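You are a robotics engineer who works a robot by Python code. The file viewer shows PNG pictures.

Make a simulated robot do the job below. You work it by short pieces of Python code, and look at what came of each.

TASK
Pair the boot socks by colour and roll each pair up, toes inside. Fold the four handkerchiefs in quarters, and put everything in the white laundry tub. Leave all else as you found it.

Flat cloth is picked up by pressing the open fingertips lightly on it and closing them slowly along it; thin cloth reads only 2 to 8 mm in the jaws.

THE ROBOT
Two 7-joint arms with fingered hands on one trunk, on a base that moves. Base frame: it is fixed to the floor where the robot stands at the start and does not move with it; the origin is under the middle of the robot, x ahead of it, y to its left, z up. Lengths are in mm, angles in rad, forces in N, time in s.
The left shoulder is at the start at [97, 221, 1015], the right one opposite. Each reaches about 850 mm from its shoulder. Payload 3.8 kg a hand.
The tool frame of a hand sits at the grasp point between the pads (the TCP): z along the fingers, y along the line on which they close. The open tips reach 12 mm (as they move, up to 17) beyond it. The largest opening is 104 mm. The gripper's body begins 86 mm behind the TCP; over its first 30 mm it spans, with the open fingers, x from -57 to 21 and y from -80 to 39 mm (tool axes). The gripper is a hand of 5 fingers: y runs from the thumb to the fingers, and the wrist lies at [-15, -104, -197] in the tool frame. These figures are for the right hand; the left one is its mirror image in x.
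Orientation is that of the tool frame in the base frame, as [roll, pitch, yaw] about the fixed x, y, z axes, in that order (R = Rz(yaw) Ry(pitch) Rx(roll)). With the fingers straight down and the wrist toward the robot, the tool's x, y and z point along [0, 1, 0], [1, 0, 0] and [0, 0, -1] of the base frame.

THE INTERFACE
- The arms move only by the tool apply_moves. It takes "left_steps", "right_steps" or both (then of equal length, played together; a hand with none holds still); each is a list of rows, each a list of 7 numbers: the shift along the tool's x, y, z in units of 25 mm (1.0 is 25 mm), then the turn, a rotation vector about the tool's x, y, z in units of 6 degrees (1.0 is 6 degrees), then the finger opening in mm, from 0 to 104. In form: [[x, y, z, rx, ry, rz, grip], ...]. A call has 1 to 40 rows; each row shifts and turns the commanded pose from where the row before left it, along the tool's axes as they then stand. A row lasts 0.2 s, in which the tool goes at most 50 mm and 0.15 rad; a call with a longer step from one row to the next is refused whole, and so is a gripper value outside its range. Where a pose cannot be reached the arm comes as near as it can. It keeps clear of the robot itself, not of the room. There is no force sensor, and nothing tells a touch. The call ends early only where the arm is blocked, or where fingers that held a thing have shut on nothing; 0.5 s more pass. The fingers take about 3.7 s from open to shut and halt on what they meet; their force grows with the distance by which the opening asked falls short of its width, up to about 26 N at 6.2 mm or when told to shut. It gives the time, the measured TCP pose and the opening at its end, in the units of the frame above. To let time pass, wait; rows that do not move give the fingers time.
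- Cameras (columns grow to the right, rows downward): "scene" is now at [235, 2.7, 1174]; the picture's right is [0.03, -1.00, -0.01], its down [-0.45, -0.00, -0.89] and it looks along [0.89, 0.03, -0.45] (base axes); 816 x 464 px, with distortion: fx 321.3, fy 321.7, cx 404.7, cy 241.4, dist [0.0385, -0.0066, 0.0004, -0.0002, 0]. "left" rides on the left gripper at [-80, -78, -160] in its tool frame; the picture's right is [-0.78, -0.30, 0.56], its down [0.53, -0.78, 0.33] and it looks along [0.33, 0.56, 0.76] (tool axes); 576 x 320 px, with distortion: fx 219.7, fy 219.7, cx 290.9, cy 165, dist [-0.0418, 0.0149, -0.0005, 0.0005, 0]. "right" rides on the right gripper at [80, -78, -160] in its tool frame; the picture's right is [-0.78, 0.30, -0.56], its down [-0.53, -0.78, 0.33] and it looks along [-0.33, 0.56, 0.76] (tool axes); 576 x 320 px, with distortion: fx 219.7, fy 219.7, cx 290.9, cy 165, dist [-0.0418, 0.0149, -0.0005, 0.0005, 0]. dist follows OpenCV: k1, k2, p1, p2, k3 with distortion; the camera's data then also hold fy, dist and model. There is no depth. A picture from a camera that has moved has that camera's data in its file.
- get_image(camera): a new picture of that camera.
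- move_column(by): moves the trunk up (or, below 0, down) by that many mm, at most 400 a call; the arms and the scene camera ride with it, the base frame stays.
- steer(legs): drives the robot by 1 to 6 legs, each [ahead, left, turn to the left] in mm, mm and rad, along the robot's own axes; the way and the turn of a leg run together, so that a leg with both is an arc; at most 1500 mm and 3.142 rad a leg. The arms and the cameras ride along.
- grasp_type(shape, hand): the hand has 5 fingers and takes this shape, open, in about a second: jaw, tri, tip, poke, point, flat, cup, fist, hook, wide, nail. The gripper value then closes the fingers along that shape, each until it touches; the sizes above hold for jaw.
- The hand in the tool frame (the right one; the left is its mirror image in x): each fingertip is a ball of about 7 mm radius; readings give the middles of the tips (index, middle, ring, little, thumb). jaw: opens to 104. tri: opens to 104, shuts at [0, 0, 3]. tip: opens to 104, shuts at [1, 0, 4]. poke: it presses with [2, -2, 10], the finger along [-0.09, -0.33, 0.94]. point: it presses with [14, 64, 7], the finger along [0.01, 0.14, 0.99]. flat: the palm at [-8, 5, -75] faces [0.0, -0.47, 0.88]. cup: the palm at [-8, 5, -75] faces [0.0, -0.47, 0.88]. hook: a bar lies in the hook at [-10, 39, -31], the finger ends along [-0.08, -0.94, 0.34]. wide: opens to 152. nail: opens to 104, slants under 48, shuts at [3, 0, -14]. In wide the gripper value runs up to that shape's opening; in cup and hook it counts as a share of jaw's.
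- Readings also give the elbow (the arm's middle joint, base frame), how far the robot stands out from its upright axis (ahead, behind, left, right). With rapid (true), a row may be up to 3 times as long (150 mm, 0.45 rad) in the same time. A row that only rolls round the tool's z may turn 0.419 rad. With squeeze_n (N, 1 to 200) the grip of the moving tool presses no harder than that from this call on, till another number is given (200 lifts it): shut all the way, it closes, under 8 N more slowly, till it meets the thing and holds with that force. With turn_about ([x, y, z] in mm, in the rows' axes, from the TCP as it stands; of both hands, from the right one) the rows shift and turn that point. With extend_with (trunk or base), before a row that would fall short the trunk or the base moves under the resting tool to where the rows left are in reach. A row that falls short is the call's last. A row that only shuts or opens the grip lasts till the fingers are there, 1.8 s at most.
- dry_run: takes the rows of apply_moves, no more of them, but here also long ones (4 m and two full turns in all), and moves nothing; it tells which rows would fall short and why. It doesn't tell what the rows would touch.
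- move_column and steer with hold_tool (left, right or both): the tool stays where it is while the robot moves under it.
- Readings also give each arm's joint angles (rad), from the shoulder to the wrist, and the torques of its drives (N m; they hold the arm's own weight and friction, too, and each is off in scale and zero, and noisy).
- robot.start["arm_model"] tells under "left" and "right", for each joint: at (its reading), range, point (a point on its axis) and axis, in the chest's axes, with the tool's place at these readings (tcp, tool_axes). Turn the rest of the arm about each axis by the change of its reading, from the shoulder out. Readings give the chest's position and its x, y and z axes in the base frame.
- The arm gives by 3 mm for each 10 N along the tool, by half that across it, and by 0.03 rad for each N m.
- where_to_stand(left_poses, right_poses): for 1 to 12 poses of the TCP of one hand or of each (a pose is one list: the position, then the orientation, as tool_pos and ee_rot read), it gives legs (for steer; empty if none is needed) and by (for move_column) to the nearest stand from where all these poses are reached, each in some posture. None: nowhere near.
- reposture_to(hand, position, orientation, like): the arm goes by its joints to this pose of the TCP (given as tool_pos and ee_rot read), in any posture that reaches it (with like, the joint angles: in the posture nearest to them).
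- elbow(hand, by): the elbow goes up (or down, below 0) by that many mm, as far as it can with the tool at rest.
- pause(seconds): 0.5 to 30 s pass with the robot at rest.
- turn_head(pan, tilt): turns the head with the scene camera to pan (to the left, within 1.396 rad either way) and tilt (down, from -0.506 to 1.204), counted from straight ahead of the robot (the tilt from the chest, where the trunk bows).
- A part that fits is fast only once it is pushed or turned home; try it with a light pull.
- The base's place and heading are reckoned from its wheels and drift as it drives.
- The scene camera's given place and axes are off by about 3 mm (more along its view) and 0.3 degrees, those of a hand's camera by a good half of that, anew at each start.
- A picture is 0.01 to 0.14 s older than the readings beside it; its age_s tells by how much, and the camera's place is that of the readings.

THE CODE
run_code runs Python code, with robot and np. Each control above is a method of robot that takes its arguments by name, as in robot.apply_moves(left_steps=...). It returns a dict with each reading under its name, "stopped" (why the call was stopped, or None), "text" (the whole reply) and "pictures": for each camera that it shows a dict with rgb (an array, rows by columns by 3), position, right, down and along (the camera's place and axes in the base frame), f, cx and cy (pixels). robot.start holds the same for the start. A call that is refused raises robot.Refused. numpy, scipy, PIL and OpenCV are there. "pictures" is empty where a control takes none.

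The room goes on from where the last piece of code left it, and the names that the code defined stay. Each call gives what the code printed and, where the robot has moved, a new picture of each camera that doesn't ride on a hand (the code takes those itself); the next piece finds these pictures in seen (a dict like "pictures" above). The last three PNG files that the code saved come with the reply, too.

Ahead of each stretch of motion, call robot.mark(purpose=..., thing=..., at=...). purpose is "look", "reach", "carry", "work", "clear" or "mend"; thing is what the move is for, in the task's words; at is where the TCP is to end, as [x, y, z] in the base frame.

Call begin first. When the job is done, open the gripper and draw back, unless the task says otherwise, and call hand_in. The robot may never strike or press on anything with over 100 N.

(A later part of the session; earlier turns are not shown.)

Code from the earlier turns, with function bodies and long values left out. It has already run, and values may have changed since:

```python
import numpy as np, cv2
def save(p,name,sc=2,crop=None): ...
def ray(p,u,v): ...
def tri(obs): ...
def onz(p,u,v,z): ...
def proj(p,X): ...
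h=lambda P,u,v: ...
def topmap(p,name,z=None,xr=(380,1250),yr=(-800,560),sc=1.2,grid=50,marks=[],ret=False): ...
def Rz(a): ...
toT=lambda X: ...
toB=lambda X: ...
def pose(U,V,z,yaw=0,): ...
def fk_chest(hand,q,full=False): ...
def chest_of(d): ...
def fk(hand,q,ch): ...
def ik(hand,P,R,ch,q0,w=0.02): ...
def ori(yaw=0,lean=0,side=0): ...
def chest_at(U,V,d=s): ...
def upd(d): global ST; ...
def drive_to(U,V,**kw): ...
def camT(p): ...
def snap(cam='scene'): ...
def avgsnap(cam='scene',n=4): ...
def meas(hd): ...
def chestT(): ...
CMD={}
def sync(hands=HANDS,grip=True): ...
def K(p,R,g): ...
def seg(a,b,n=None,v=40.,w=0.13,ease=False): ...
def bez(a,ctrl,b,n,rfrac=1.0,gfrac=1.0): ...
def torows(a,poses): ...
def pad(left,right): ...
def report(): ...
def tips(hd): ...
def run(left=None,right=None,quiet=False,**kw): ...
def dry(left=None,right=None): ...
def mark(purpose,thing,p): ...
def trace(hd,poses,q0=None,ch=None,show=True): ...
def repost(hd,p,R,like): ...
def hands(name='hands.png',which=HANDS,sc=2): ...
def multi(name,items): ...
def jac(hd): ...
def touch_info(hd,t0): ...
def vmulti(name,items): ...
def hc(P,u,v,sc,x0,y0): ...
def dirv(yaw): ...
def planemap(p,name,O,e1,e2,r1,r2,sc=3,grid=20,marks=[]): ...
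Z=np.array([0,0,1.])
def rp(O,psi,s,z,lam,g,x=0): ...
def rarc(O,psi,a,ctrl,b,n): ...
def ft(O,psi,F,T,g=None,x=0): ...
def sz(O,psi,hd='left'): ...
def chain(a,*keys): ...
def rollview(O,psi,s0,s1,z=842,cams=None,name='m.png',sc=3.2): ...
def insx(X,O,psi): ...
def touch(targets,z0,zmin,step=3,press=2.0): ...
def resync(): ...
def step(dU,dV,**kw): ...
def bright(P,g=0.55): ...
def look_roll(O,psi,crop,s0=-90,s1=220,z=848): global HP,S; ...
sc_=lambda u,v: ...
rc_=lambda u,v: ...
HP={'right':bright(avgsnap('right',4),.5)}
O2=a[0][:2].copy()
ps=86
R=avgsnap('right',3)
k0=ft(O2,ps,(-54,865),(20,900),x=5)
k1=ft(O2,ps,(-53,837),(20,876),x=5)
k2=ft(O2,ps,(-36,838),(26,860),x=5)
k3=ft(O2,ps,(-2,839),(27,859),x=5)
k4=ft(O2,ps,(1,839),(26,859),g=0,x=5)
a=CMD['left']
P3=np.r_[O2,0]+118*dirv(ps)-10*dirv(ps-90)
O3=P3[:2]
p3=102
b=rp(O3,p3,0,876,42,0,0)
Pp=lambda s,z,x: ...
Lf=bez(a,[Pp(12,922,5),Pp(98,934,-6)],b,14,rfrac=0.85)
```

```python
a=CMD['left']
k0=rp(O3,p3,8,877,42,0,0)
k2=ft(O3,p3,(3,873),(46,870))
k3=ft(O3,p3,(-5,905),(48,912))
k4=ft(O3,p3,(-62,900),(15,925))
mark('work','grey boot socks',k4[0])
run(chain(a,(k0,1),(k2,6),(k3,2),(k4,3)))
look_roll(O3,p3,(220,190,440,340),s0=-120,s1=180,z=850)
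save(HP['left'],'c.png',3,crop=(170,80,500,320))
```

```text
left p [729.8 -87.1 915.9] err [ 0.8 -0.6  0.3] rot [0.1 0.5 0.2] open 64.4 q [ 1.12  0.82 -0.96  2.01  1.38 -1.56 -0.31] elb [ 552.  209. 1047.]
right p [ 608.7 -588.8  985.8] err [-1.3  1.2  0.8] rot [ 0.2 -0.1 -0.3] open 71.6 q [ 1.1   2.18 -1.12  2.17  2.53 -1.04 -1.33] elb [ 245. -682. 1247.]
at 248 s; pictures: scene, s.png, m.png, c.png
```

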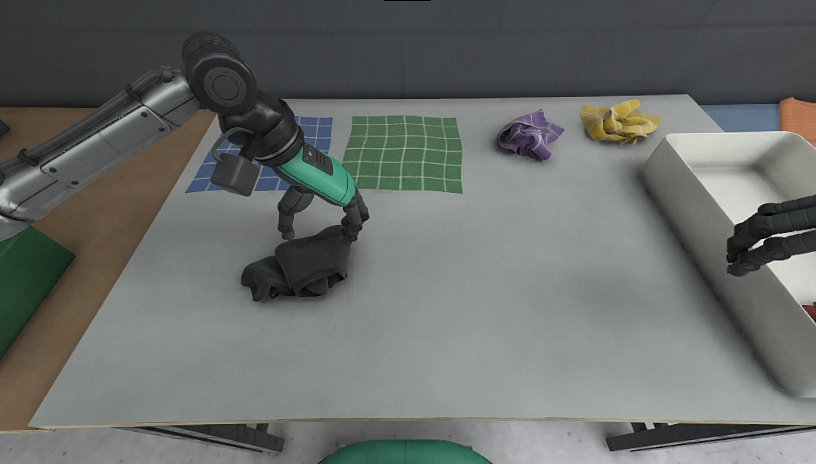

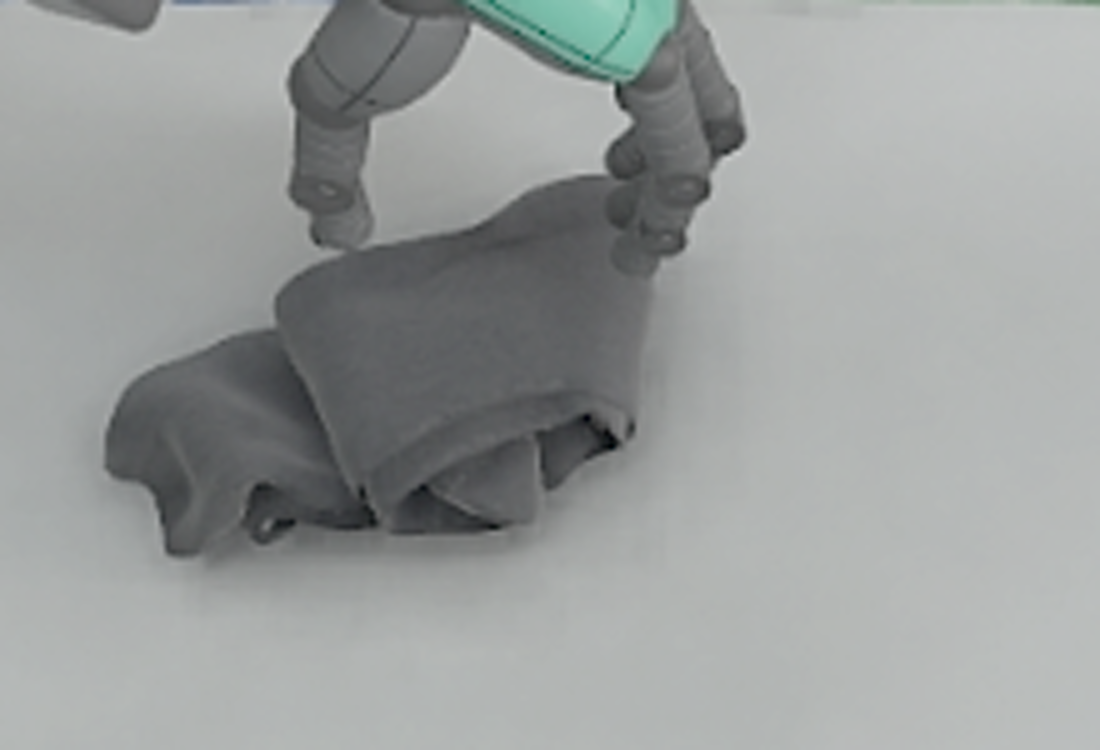

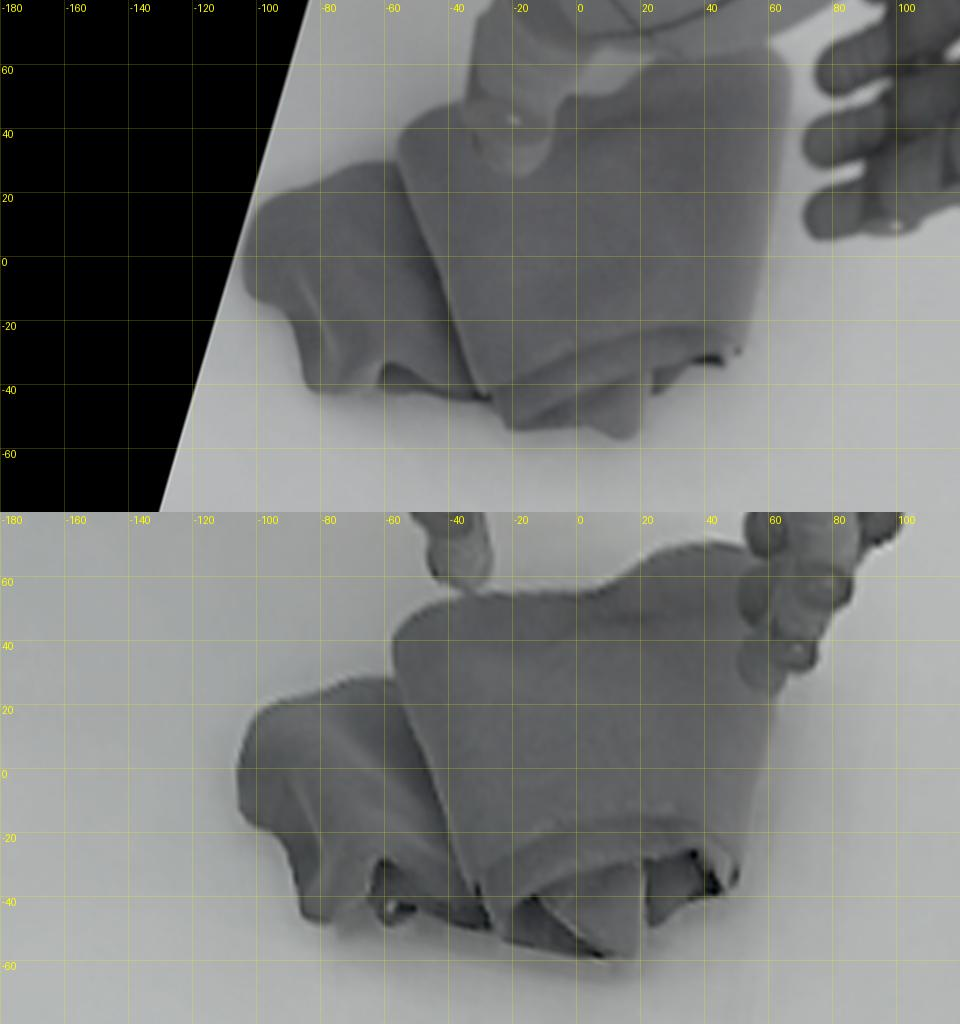

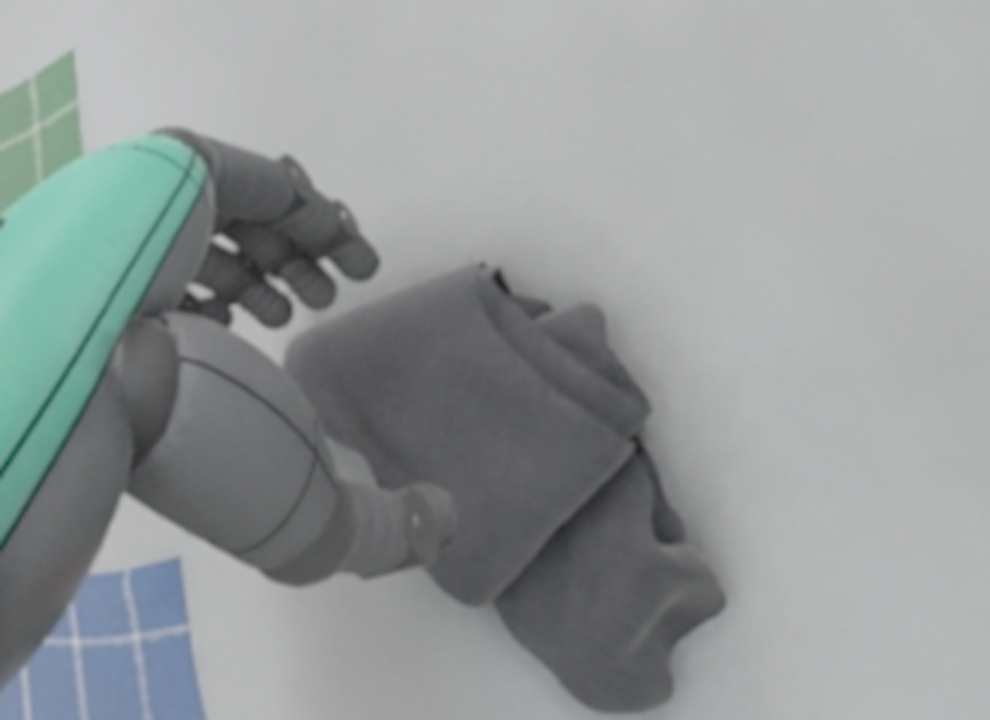

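```python
a=CMD['left']
k0=ft(O3,p3,(-76,868),(20,905),x=2)
k1=ft(O3,p3,(-75,837),(24,880),x=2)
k2=ft(O3,p3,(-60,838),(28,858),x=2)
k3=ft(O3,p3,(-8,839),(28,857),x=2)
k4=ft(O3,p3,(-1,839),(27,858),g=0,x=2)
print([round(k[2]) for k in (k0,k1,k2,k3)])
mark('work','grey boot socks',k4[0])
run(chain(a,(k0,3),(k1,2),(k2,3),(k3,10),(k4,4),(k4,2)))
print(sz(O3,p3))
look_roll(O3,p3,(200,190,420,340),s0=-120,s1=180,z=850)
save(HP['left'],'c.png',3,crop=(170,80,500,320))
```

```text
[89, 94, 76, 26]
left p [724.1 -52.4 851.9] err [ 0.6 -1.2  0.7] rot [-0.2  0.4 -0. ] open 22.0 q [ 1.12  0.77 -1.14  1.93  1.21 -1.67 -0.31] elb [ 560.  197. 1038.]
right p [ 608.4 -588.6  986. ] err [-1.6  1.4  1. ] rot [ 0.2 -0.1 -0.3] open 71.6 q [ 1.1   2.18 -1.12  2.17  2.53 -1.05 -1.33] elb [ 245. -682. 1247.]
[[-3.1, 839.8], [-2.5, 839.5], [22.7, 858.3]]
at 253 s; pictures: scene, s.png, m.png, c.png
```

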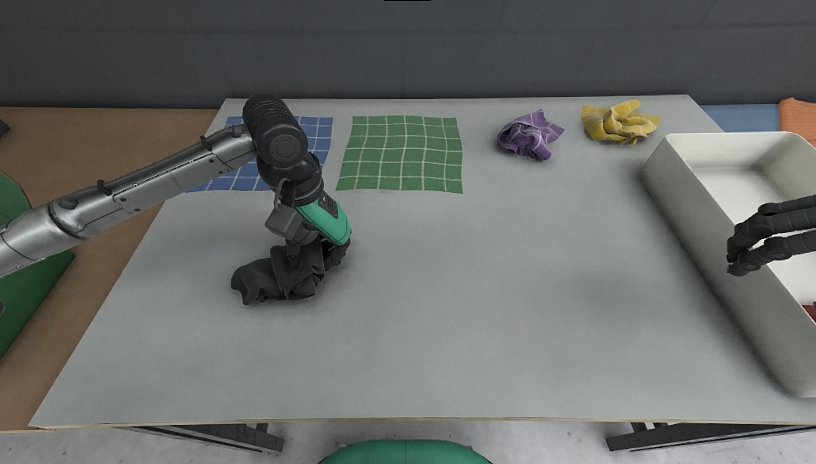

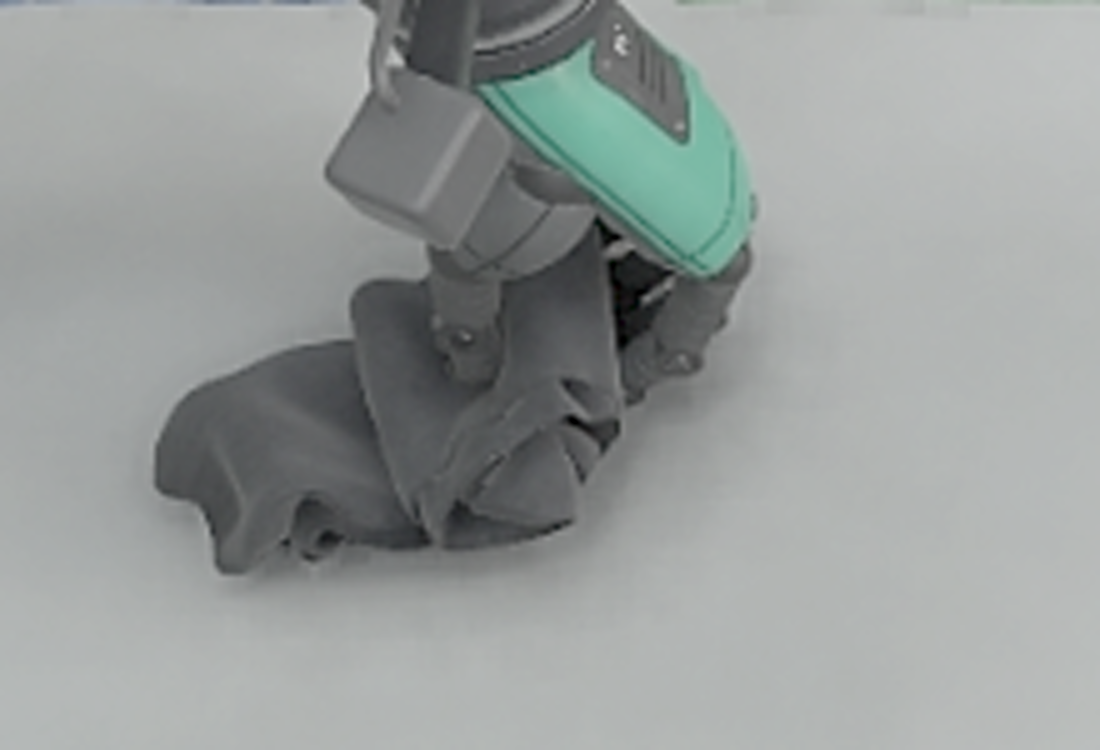

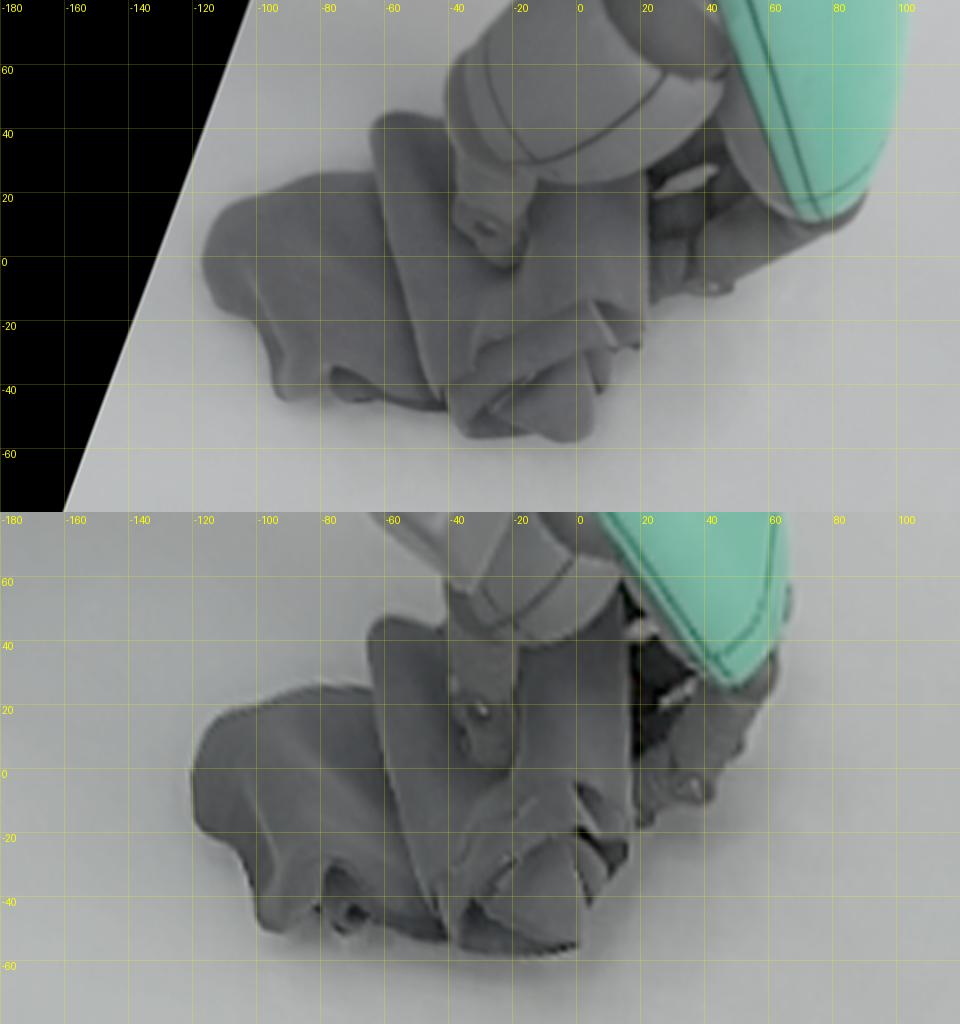

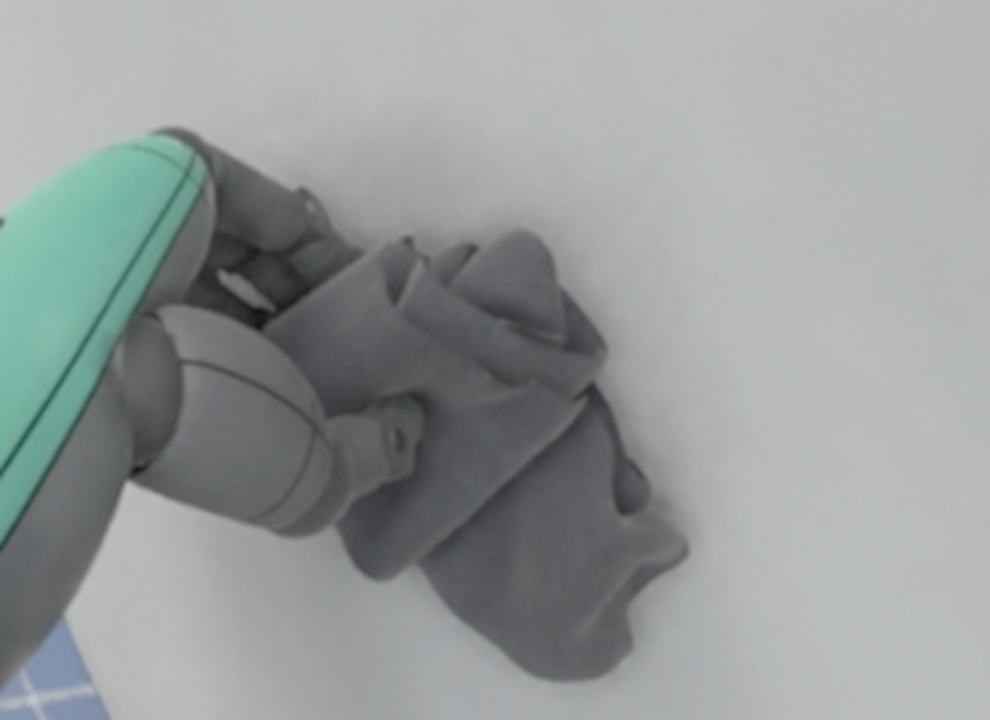

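```python
a=CMD['left']
b=rp(O3,p3,98,884,44,0,0)
Lf=rarc(O3,p3,a,[(16,905),(80,922)],b,12)
t=trace('left',Lf[2::3])
mark('work','grey boot socks',b[0])
run(Lf)
look_roll(O3,p3,(150,190,370,340),s0=-60,s1=240,z=855)
save(HP['left'],'c.png',4,crop=(190,80,440,300))
```

```text
[720. -42. 880.] e 0 0 q [ 1.    1.03 -0.95  2.07  1.43 -1.37 -0.45] margin 0.44 elbow [ 503.  252. 1056.]
[715. -19. 900.] e 0 0 q [ 0.82  1.33 -0.82  2.1   1.85 -1.01 -0.81] margin 0.41 elbow [ 436.  293. 1096.]
[708.  11. 903.] e 0 0 q [ 0.69  1.54 -0.88  2.    2.56 -0.84 -1.51] margin 0.31 elbow [ 395.  306. 1136.]
[704.  33. 884.] e 0 0 q [-0.09  1.35 -0.21  1.78  2.84 -1.07 -1.9 ] margin 0.02 elbow [ 375.  299. 1079.]
left p [703.5  32.  883.7] err [-0.  -1.3 -0.3] rot [-0.2  0.  -0.1] open 16.2 q [-0.1   1.32 -0.18  1.78  2.81 -1.07 -1.88] elb [ 373.  296. 1073.]
right p [ 608.5 -588.3  986.3] err [-1.5  1.7  1.3] rot [ 0.2 -0.1 -0.3] open 71.6 q [ 1.1   2.18 -1.12  2.17  2.53 -1.04 -1.33] elb [ 245. -682. 1247.]
at 256 s; pictures: scene, s.png, m.png, c.png
```

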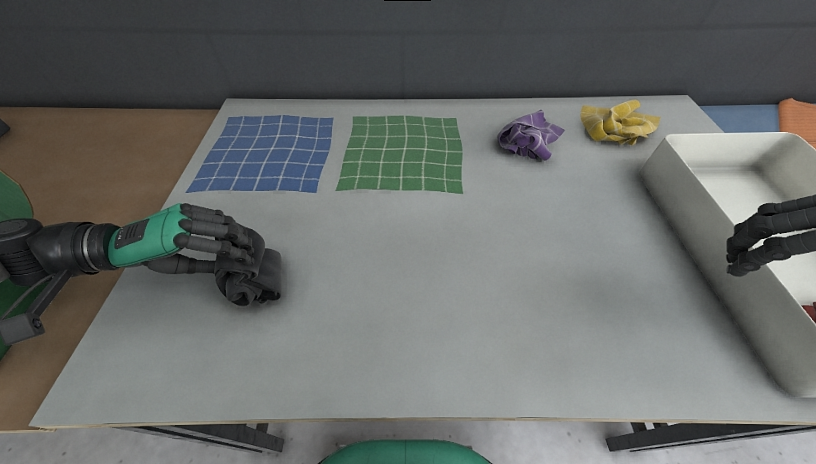

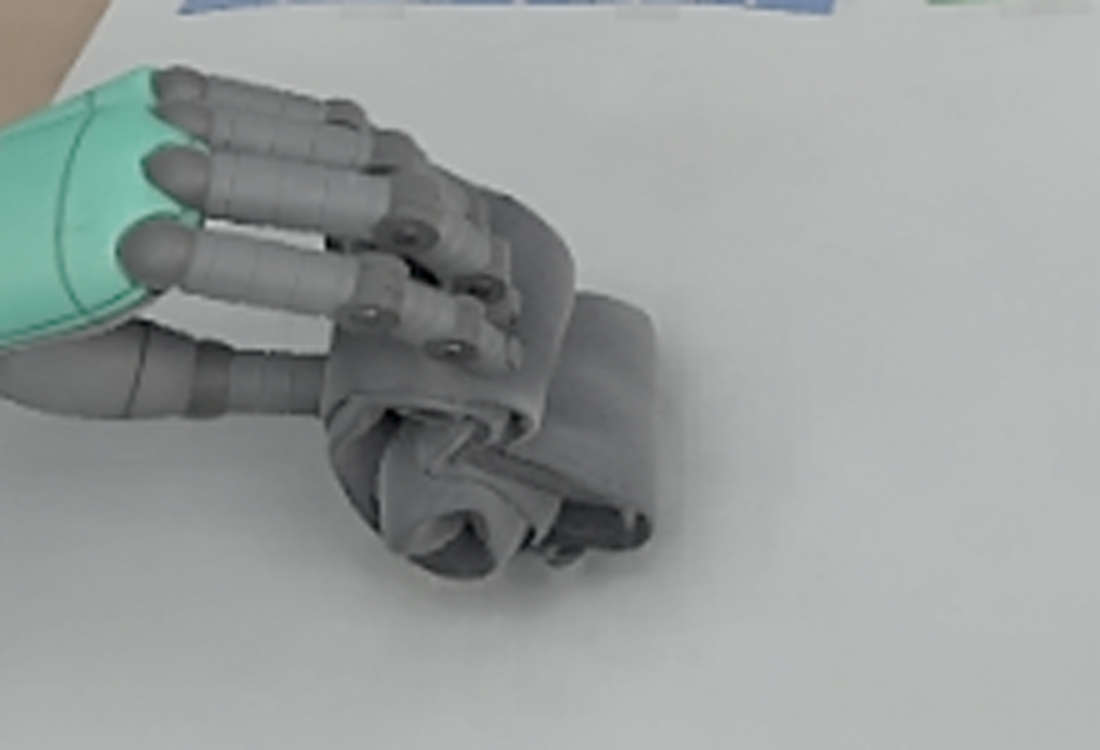

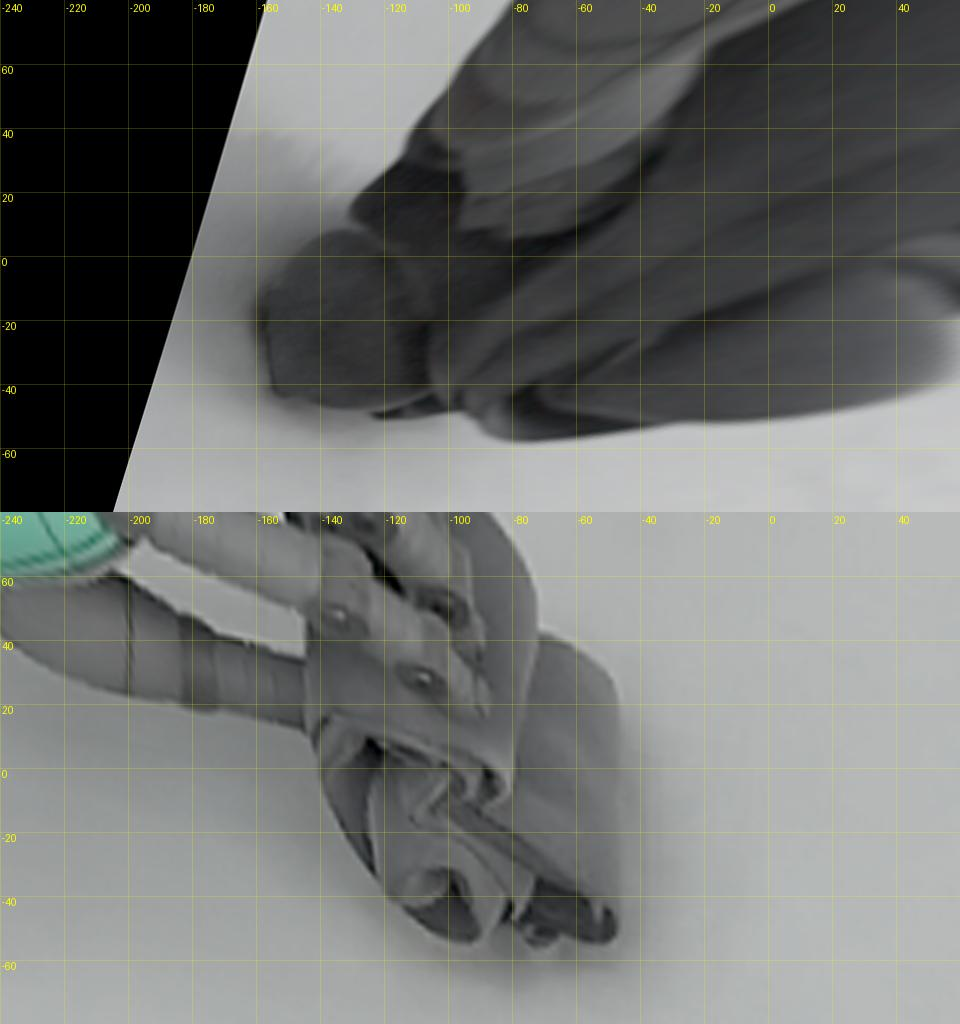

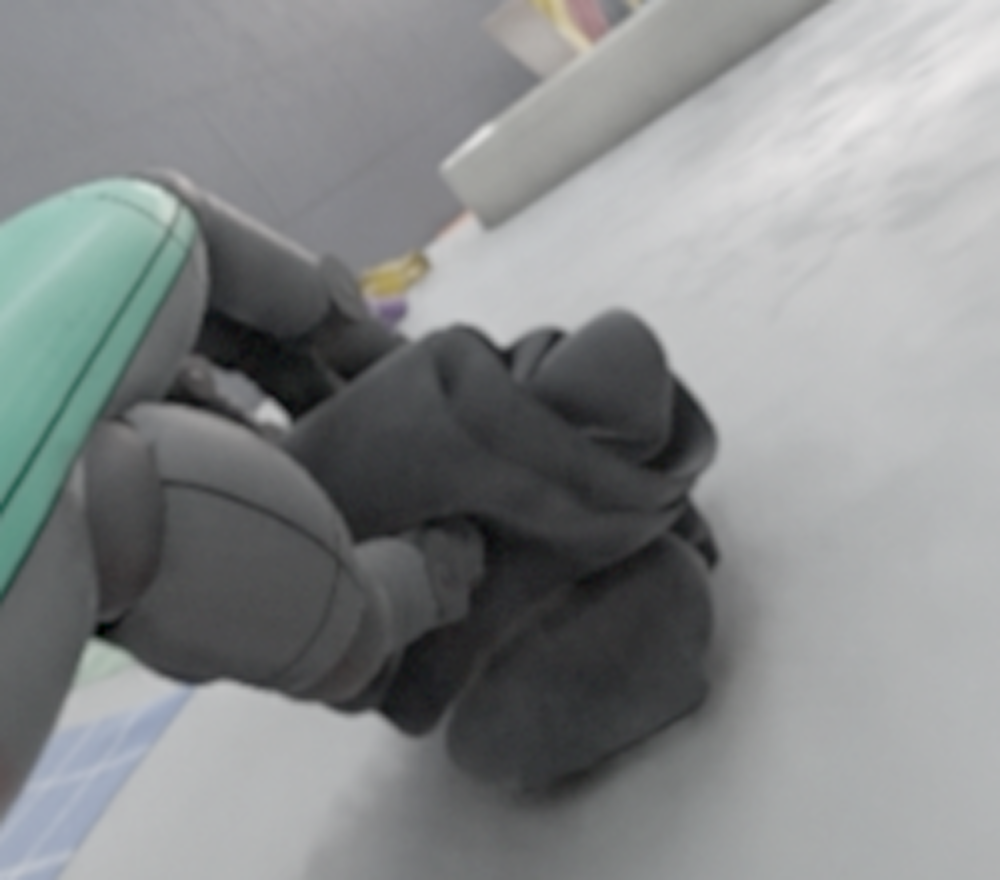

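```python
a=CMD['left']
k0=rp(O3,p3,126,876,38,0,-4)
k1=ft(O3,p3,(116,880),(160,868),x=-4)
k2=ft(O3,p3,(122,886),(186,876),x=-4)
k3=ft(O3,p3,(140,940),(205,945),x=-4)
k4=K((735,130,1000),ori(-60,0),50)
Lf=chain(a,(k0,3),(k1,4),(k2,3),(k3,3),(k4,3))
t=trace('left',Lf[2::3])
r=CMD['right']
rr=K((690,-120,985),ori(98,0),104)
Rf=[r]*5+bez(r,[(660,-400,1010)],rr,len(Lf)-5)
t=trace('right',Rf[6::3])
print(len(Lf))
```

```text
[694.  60. 876.] e 0 0 q [-0.33  1.41  0.03  1.79  2.8  -1.07 -1.88] margin 0.06 elbow [ 368.  304. 1100.]
[692.  69. 877.] e 0 0 q [-0.51  1.39  0.35  1.93  2.38 -1.02 -1.5 ] margin 0.48 elbow [ 360.  305. 1104.]
[689.  83. 882.] e 0 0 q [-0.54  1.4   0.46  1.99  2.17 -1.06 -1.29] margin 0.53 elbow [ 360.  306. 1110.]
[685.  99. 925.] e 0 0 q [-0.51  1.42  0.61  2.06  2.   -1.24 -1.05] margin 0.46 elbow [ 365.  307. 1118.]
[718. 122. 982.] e 0 0 q [-0.44  1.48  0.7   1.99  1.99 -1.27 -0.82] margin 0.53 elbow [ 377.  308. 1136.]
[ 630. -506.  993.] e 0 0 q [ 1.03  2.01 -0.93  2.29  2.4  -0.99 -1.09] margin 0.22 elbow [ 286. -701. 1232.]
[ 655. -378.  997.] e 0 0 q [ 1.18  1.47 -0.91  2.34  1.98 -1.11 -0.58] margin 0.17 elbow [ 410. -715. 1144.]
[ 674. -249.  994.] e 0 0 q [ 1.36  0.91 -1.09  2.19  1.72 -1.22 -0.33] margin 0.32 elbow [ 548. -643. 1100.]
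[ 690. -120.  985.] e 0 0 q [ 1.45  0.43 -1.23  1.87  1.63 -1.24 -0.35] margin 0.65 elbow [ 627. -525. 1096.]
16
at 256 s; pictures: none, as the robot has not moved
```

```python
a=CMD['left']
k4=K((860,185,960),ori(-10,4),36)
Lf=chain(a,(k0,3),(k1,4),(k2,3),(k3,3))
Lf+=bez(k3,[(720,170,985)],k4,9)
Rf=[r]*9+bez(r,[(660,-400,1010)],K((705,-40,965),ori(100,0),104),len(Lf)-9)
t=trace('left',Lf[13::3])
mark('work','grey boot socks',k0[0])
run(Lf[:7])
mark('clear','grey boot socks',k4[0])
run(Lf[7:],Rf[7:])
P=avgsnap('scene',4);R=avgsnap('right',4);L=avgsnap('left',4)
save(bright(P),'s.png',5,crop=(130,190,350,340))
save(bright(R),'a.png',2);save(bright(L),'c.png',2)
```

```text
[696. 122. 955.] e 0 0 q [ 0.14  2.16 -0.33  2.05  2.68 -0.81 -1.38] margin 0.19 elbow [ 389.  264. 1308.]
[750. 159. 969.] e 0 0 q [ 0.09  2.2  -0.33  1.94  2.77 -0.64 -1.16] margin 0.09 elbow [ 397.  257. 1318.]
[816. 178. 967.] e 0 0 q [-0.12  2.3  -0.22  1.85  2.84 -0.37 -0.86] margin 0.02 elbow [ 437.  237. 1330.]
left p [692.2  71.3 877.5] err [ 1.  -1.1  0.3] rot [ 0.3  0.1 -0. ] open 32.4 q [-0.57  1.44  0.44  1.97  2.28 -1.   -1.38] elb [ 365.  306. 1115.]
right p [ 608.8 -588.4  985.9] err [-1.2  1.6  0.9] rot [ 0.2 -0.1 -0.3] open 71.6 q [ 1.1   2.18 -1.12  2.17  2.53 -1.04 -1.33] elb [ 245. -682. 1247.]
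left p [860.8 183.2 959.9] err [ 0.8 -1.8 -0.1] rot [0.1 0.4 0. ] open 36.4 q [-0.63  1.77  0.66  1.77  1.54 -0.74  0.23] elb [ 432.  297. 1192.]
right p [705.5 -39.3 967.3] err [0.5 0.7 2.3] rot [-0.2 -0.2 -0.1] open 102.6 q [ 1.31  0.09 -1.12  1.59  1.41 -1.36 -0.41] elb [ 633. -430. 1053.]
at 262 s; pictures: scene, s.png, a.png, c.png
```

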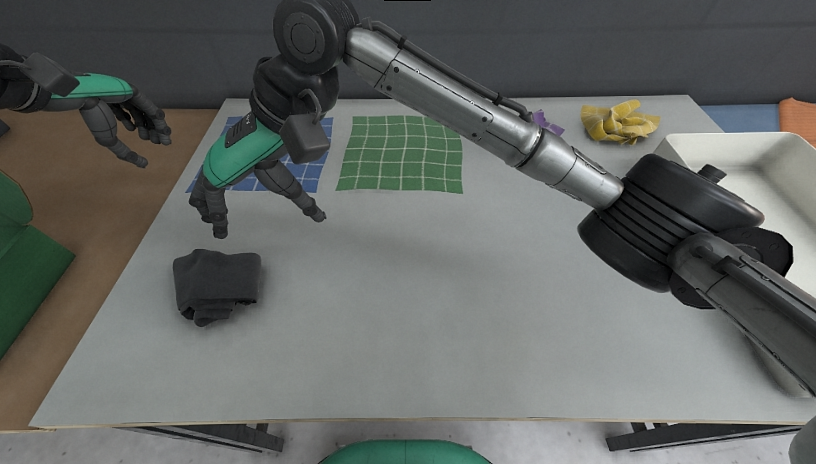

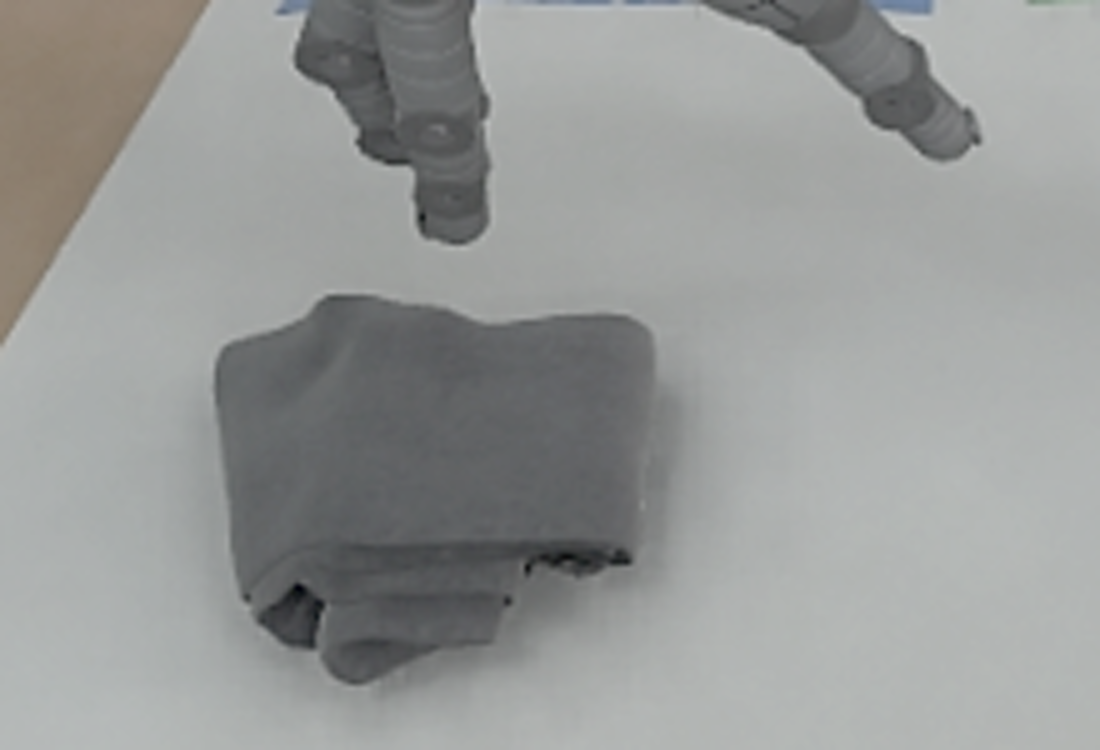

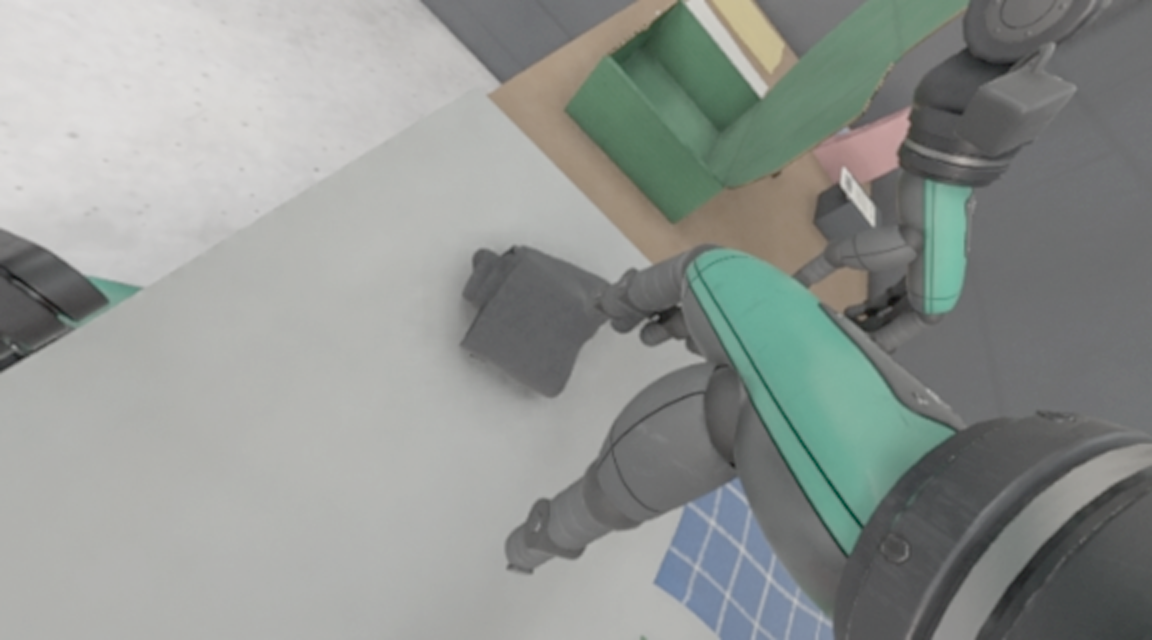

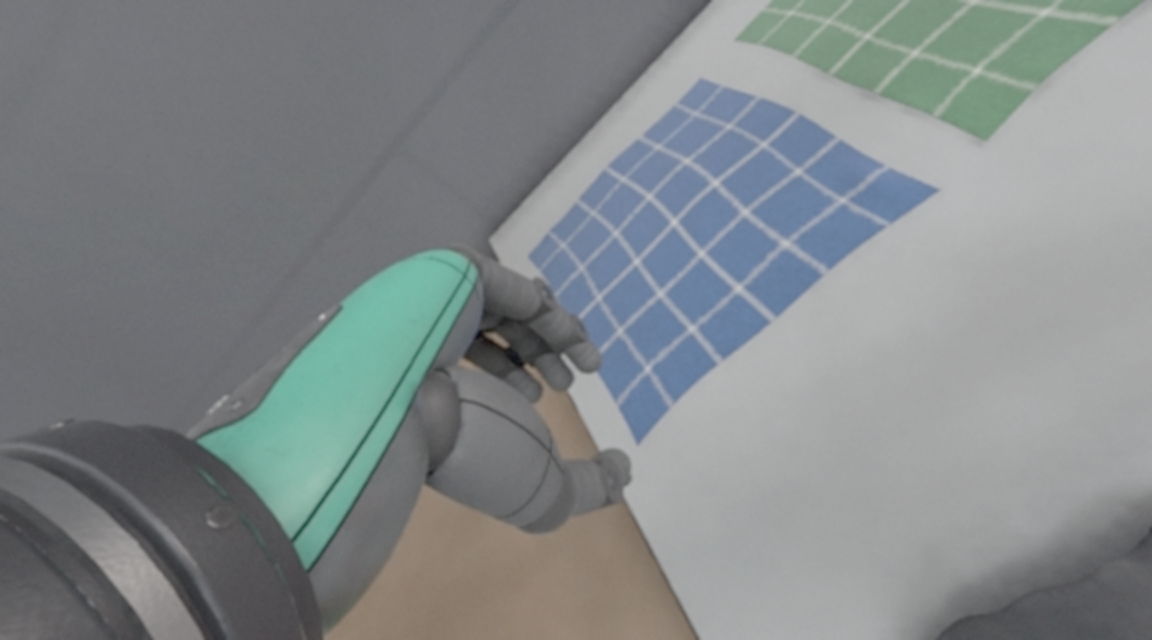

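```python
topmap(bright(P),'s.png',z=855,xr=(580,780),yr=(-40,180),sc=4,grid=20)
topmap(bright(R),'a.png',z=855,xr=(580,780),yr=(-40,180),sc=4,grid=20)
save(bright(R),'c.png',8,crop=(215,110,325,210))
```

```text
at 262 s; pictures: s.png, a.png, c.png
```

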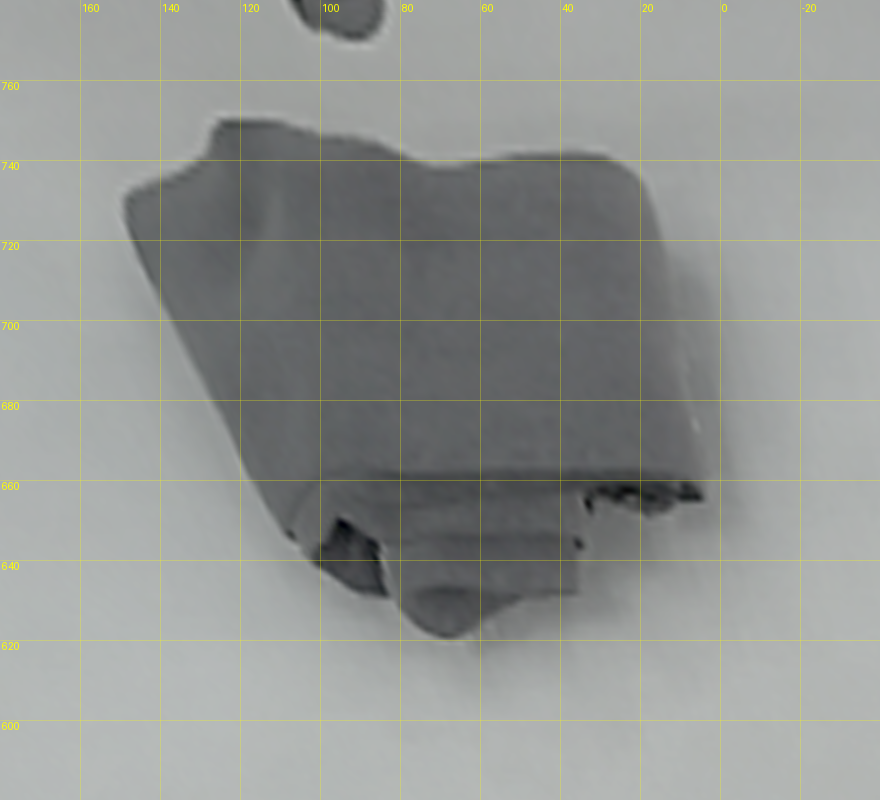

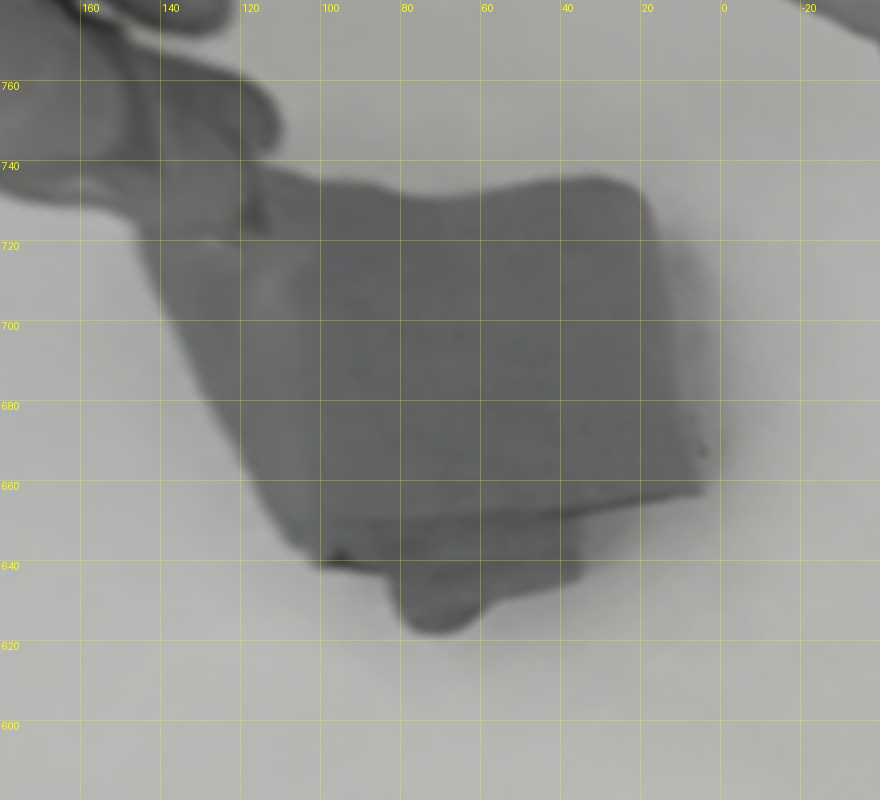

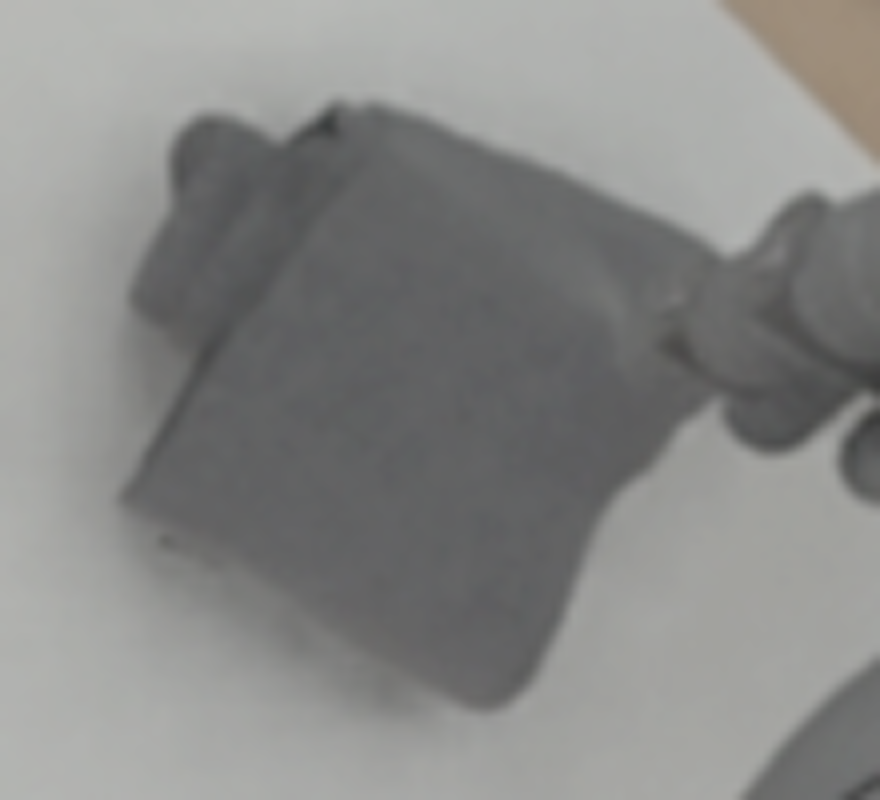

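```python
mark('reach','grey boot socks',(680,68,845))
d=upd(robot.grasp_type(shape='wide',hand='right')); print(d['text'][:300])
a=CMD['right']; CMD['right']=a=K(a[0],a[1],152)
g1=K((680,68,900),ori(108,0),146)
g2=K((680,68,846),ori(108,0),140)
Rf=bez(a,[(685,55,950)],g1,4)+chain(g1,(g2,3))
t=trace('right',Rf[::2])
run(right=Rf)
print(tips('right').round())
P=avgsnap('scene',3);R=avgsnap('right',3)
save(bright(P),'s.png',5,crop=(130,190,350,340))
save(bright(R),'a.png',2)
```

```text
time: 262.7
left_tool_pos: [805.0, 357.3, 959.3]
left_ee_rot: [3.078, 0.002, 1.604]
left_opening: 36.4
left_shape: jaw
left_fingertips: [[-6.3, 25.0, 3.5], [11.5, 24.8, 3.6], [27.0, 25.5, 0.1], [43.9, 27.3, -11.9], [-1.0, -25.4, 2.7]]
left_joint angles: [-0.634, 1.772, 0.663, 1.773, 1.538, -0.735, 0
[698.  -8. 958.] e 0 0 q [ 1.31  0.   -1.15  1.5   1.4  -1.34 -0.44] margin 0.4 elbow [ 632. -403. 1053.]
[685.  51. 929.] e 0 0 q [ 1.3  -0.18 -1.21  1.28  1.38 -1.28 -0.54] margin 0.22 elbow [ 622. -348. 1053.]
[680.  68. 882.] e 0 0 q [ 1.24 -0.24 -1.27  1.17  1.36 -1.21 -0.64] margin 0.16 elbow [ 610. -332. 1038.]
[680.  68. 846.] e 0 0 q [ 1.19 -0.24 -1.3   1.13  1.34 -1.16 -0.69] margin 0.16 elbow [ 603. -332. 1024.]
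left p [861.3 183.6 959.5] err [ 1.3 -1.4 -0.5] rot [-0.1  0.4  0. ] open 36.4 q [-0.63  1.77  0.66  1.77  1.54 -0.74  0.23] elb [ 432.  297. 1192.]
right p [681.3  69.3 847.5] err [1.3 1.3 1.5] rot [ 0.2 -0.2  0.1] open 104.4 q [ 1.4  -0.22 -1.55  1.12  1.65 -0.98 -0.68] elb [ 625. -338. 1071.]
[[659. 118. 842.]
 [674. 126. 844.]
 [690. 129. 847.]
 [706. 134. 865.]
 [699.  16. 845.]]
at 265 s; pictures: scene, s.png, a.png
```

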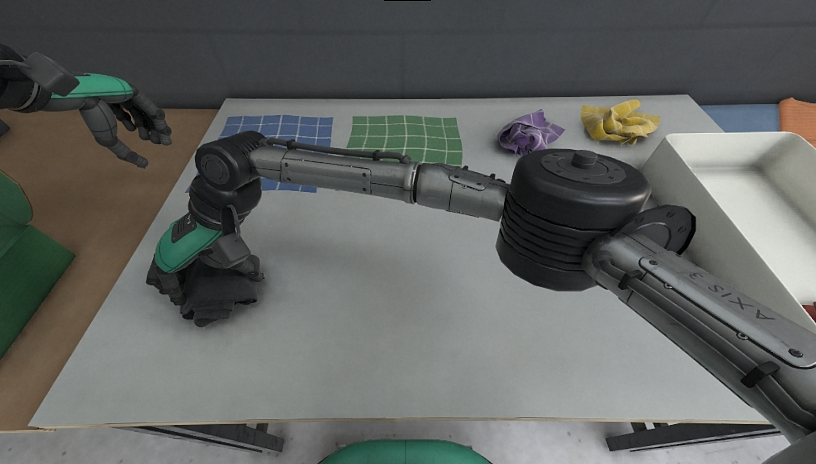

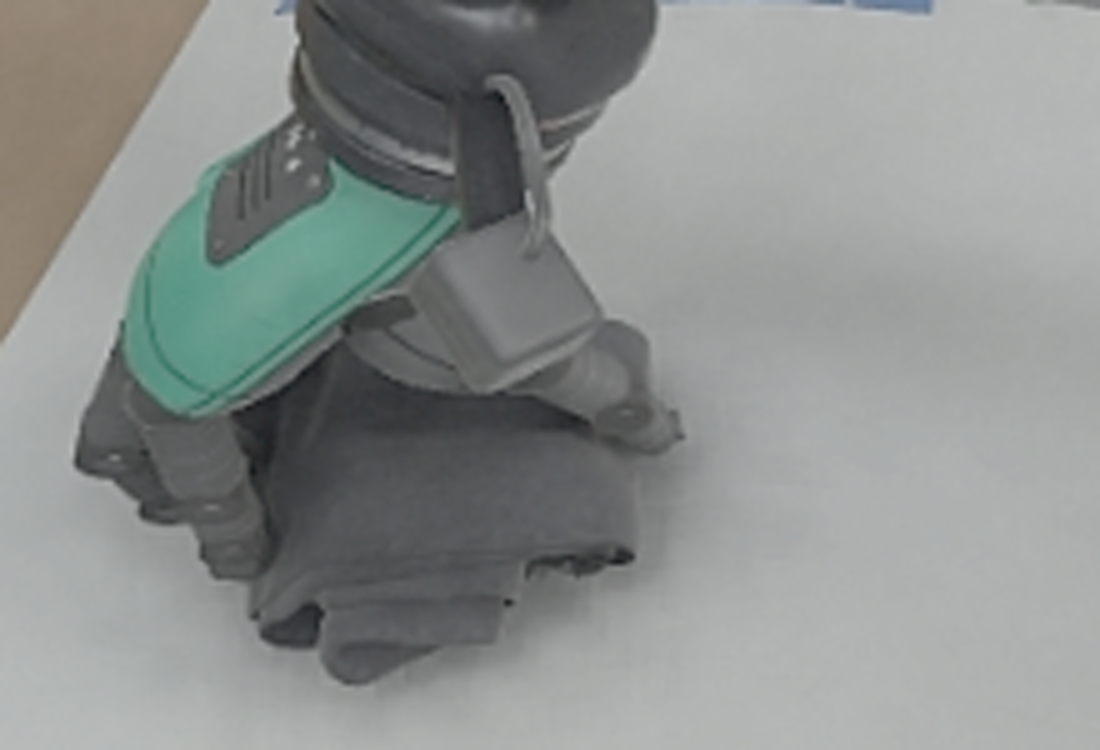

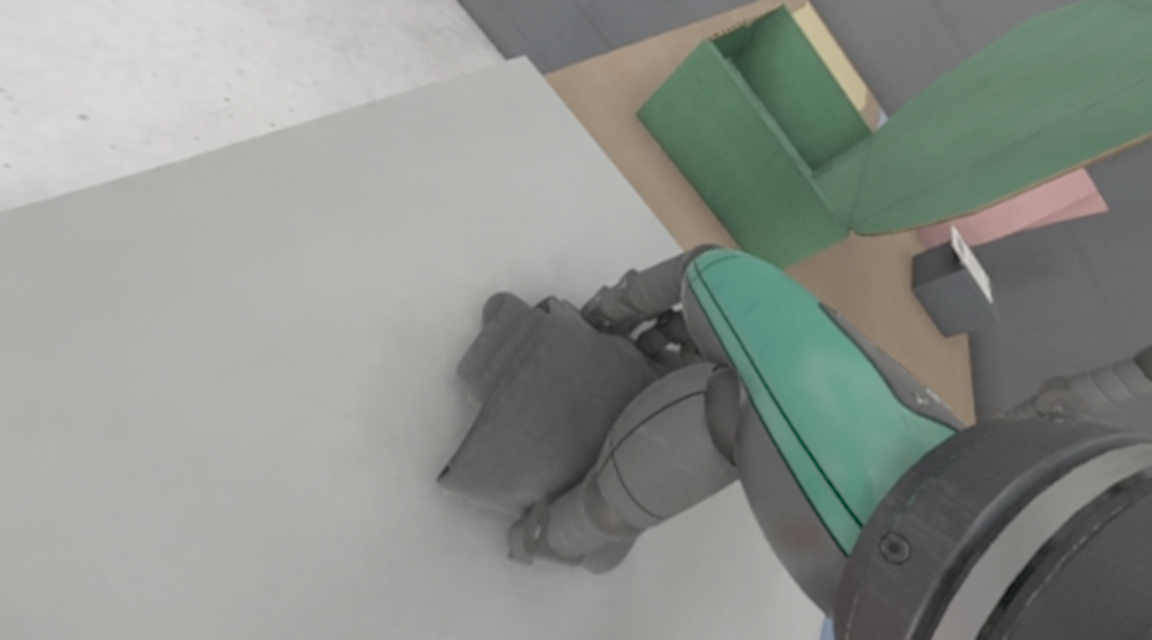

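```python
a=CMD['right']; CMD['right']=a=K(a[0],a[1],104)
g3=K((680,67,843),ori(108,2),100)
g4=K((680,67,842.5),ori(108,2),40)
run(right=chain(a,(g3,1),(g4,12),(g4,1)))
print(tips('right').round())
P=avgsnap('scene',3);R=avgsnap('right',3)
save(bright(P),'s.png',5,crop=(130,190,350,340))
save(bright(R),'a.png',4,crop=(170,100,420,300))
```

```text
left p [861.4 184.  958.9] err [ 1.4 -1.  -1.1] rot [-0.1  0.4  0. ] open 36.4 q [-0.63  1.77  0.66  1.77  1.54 -0.74  0.23] elb [ 432.  297. 1192.]
right p [681.5  68.  844.2] err [1.5 1.  1.7] rot [-0.2  0.1 -0.3] open 56.9 q [ 1.38 -0.19 -1.54  1.14  1.66 -0.96 -0.69] elb [ 624. -344. 1065.]
[[667. 100. 841.]
 [681. 107. 842.]
 [696. 110. 845.]
 [711. 116. 857.]
 [691.  37. 840.]]
at 270 s; pictures: scene, s.png, a.png
```

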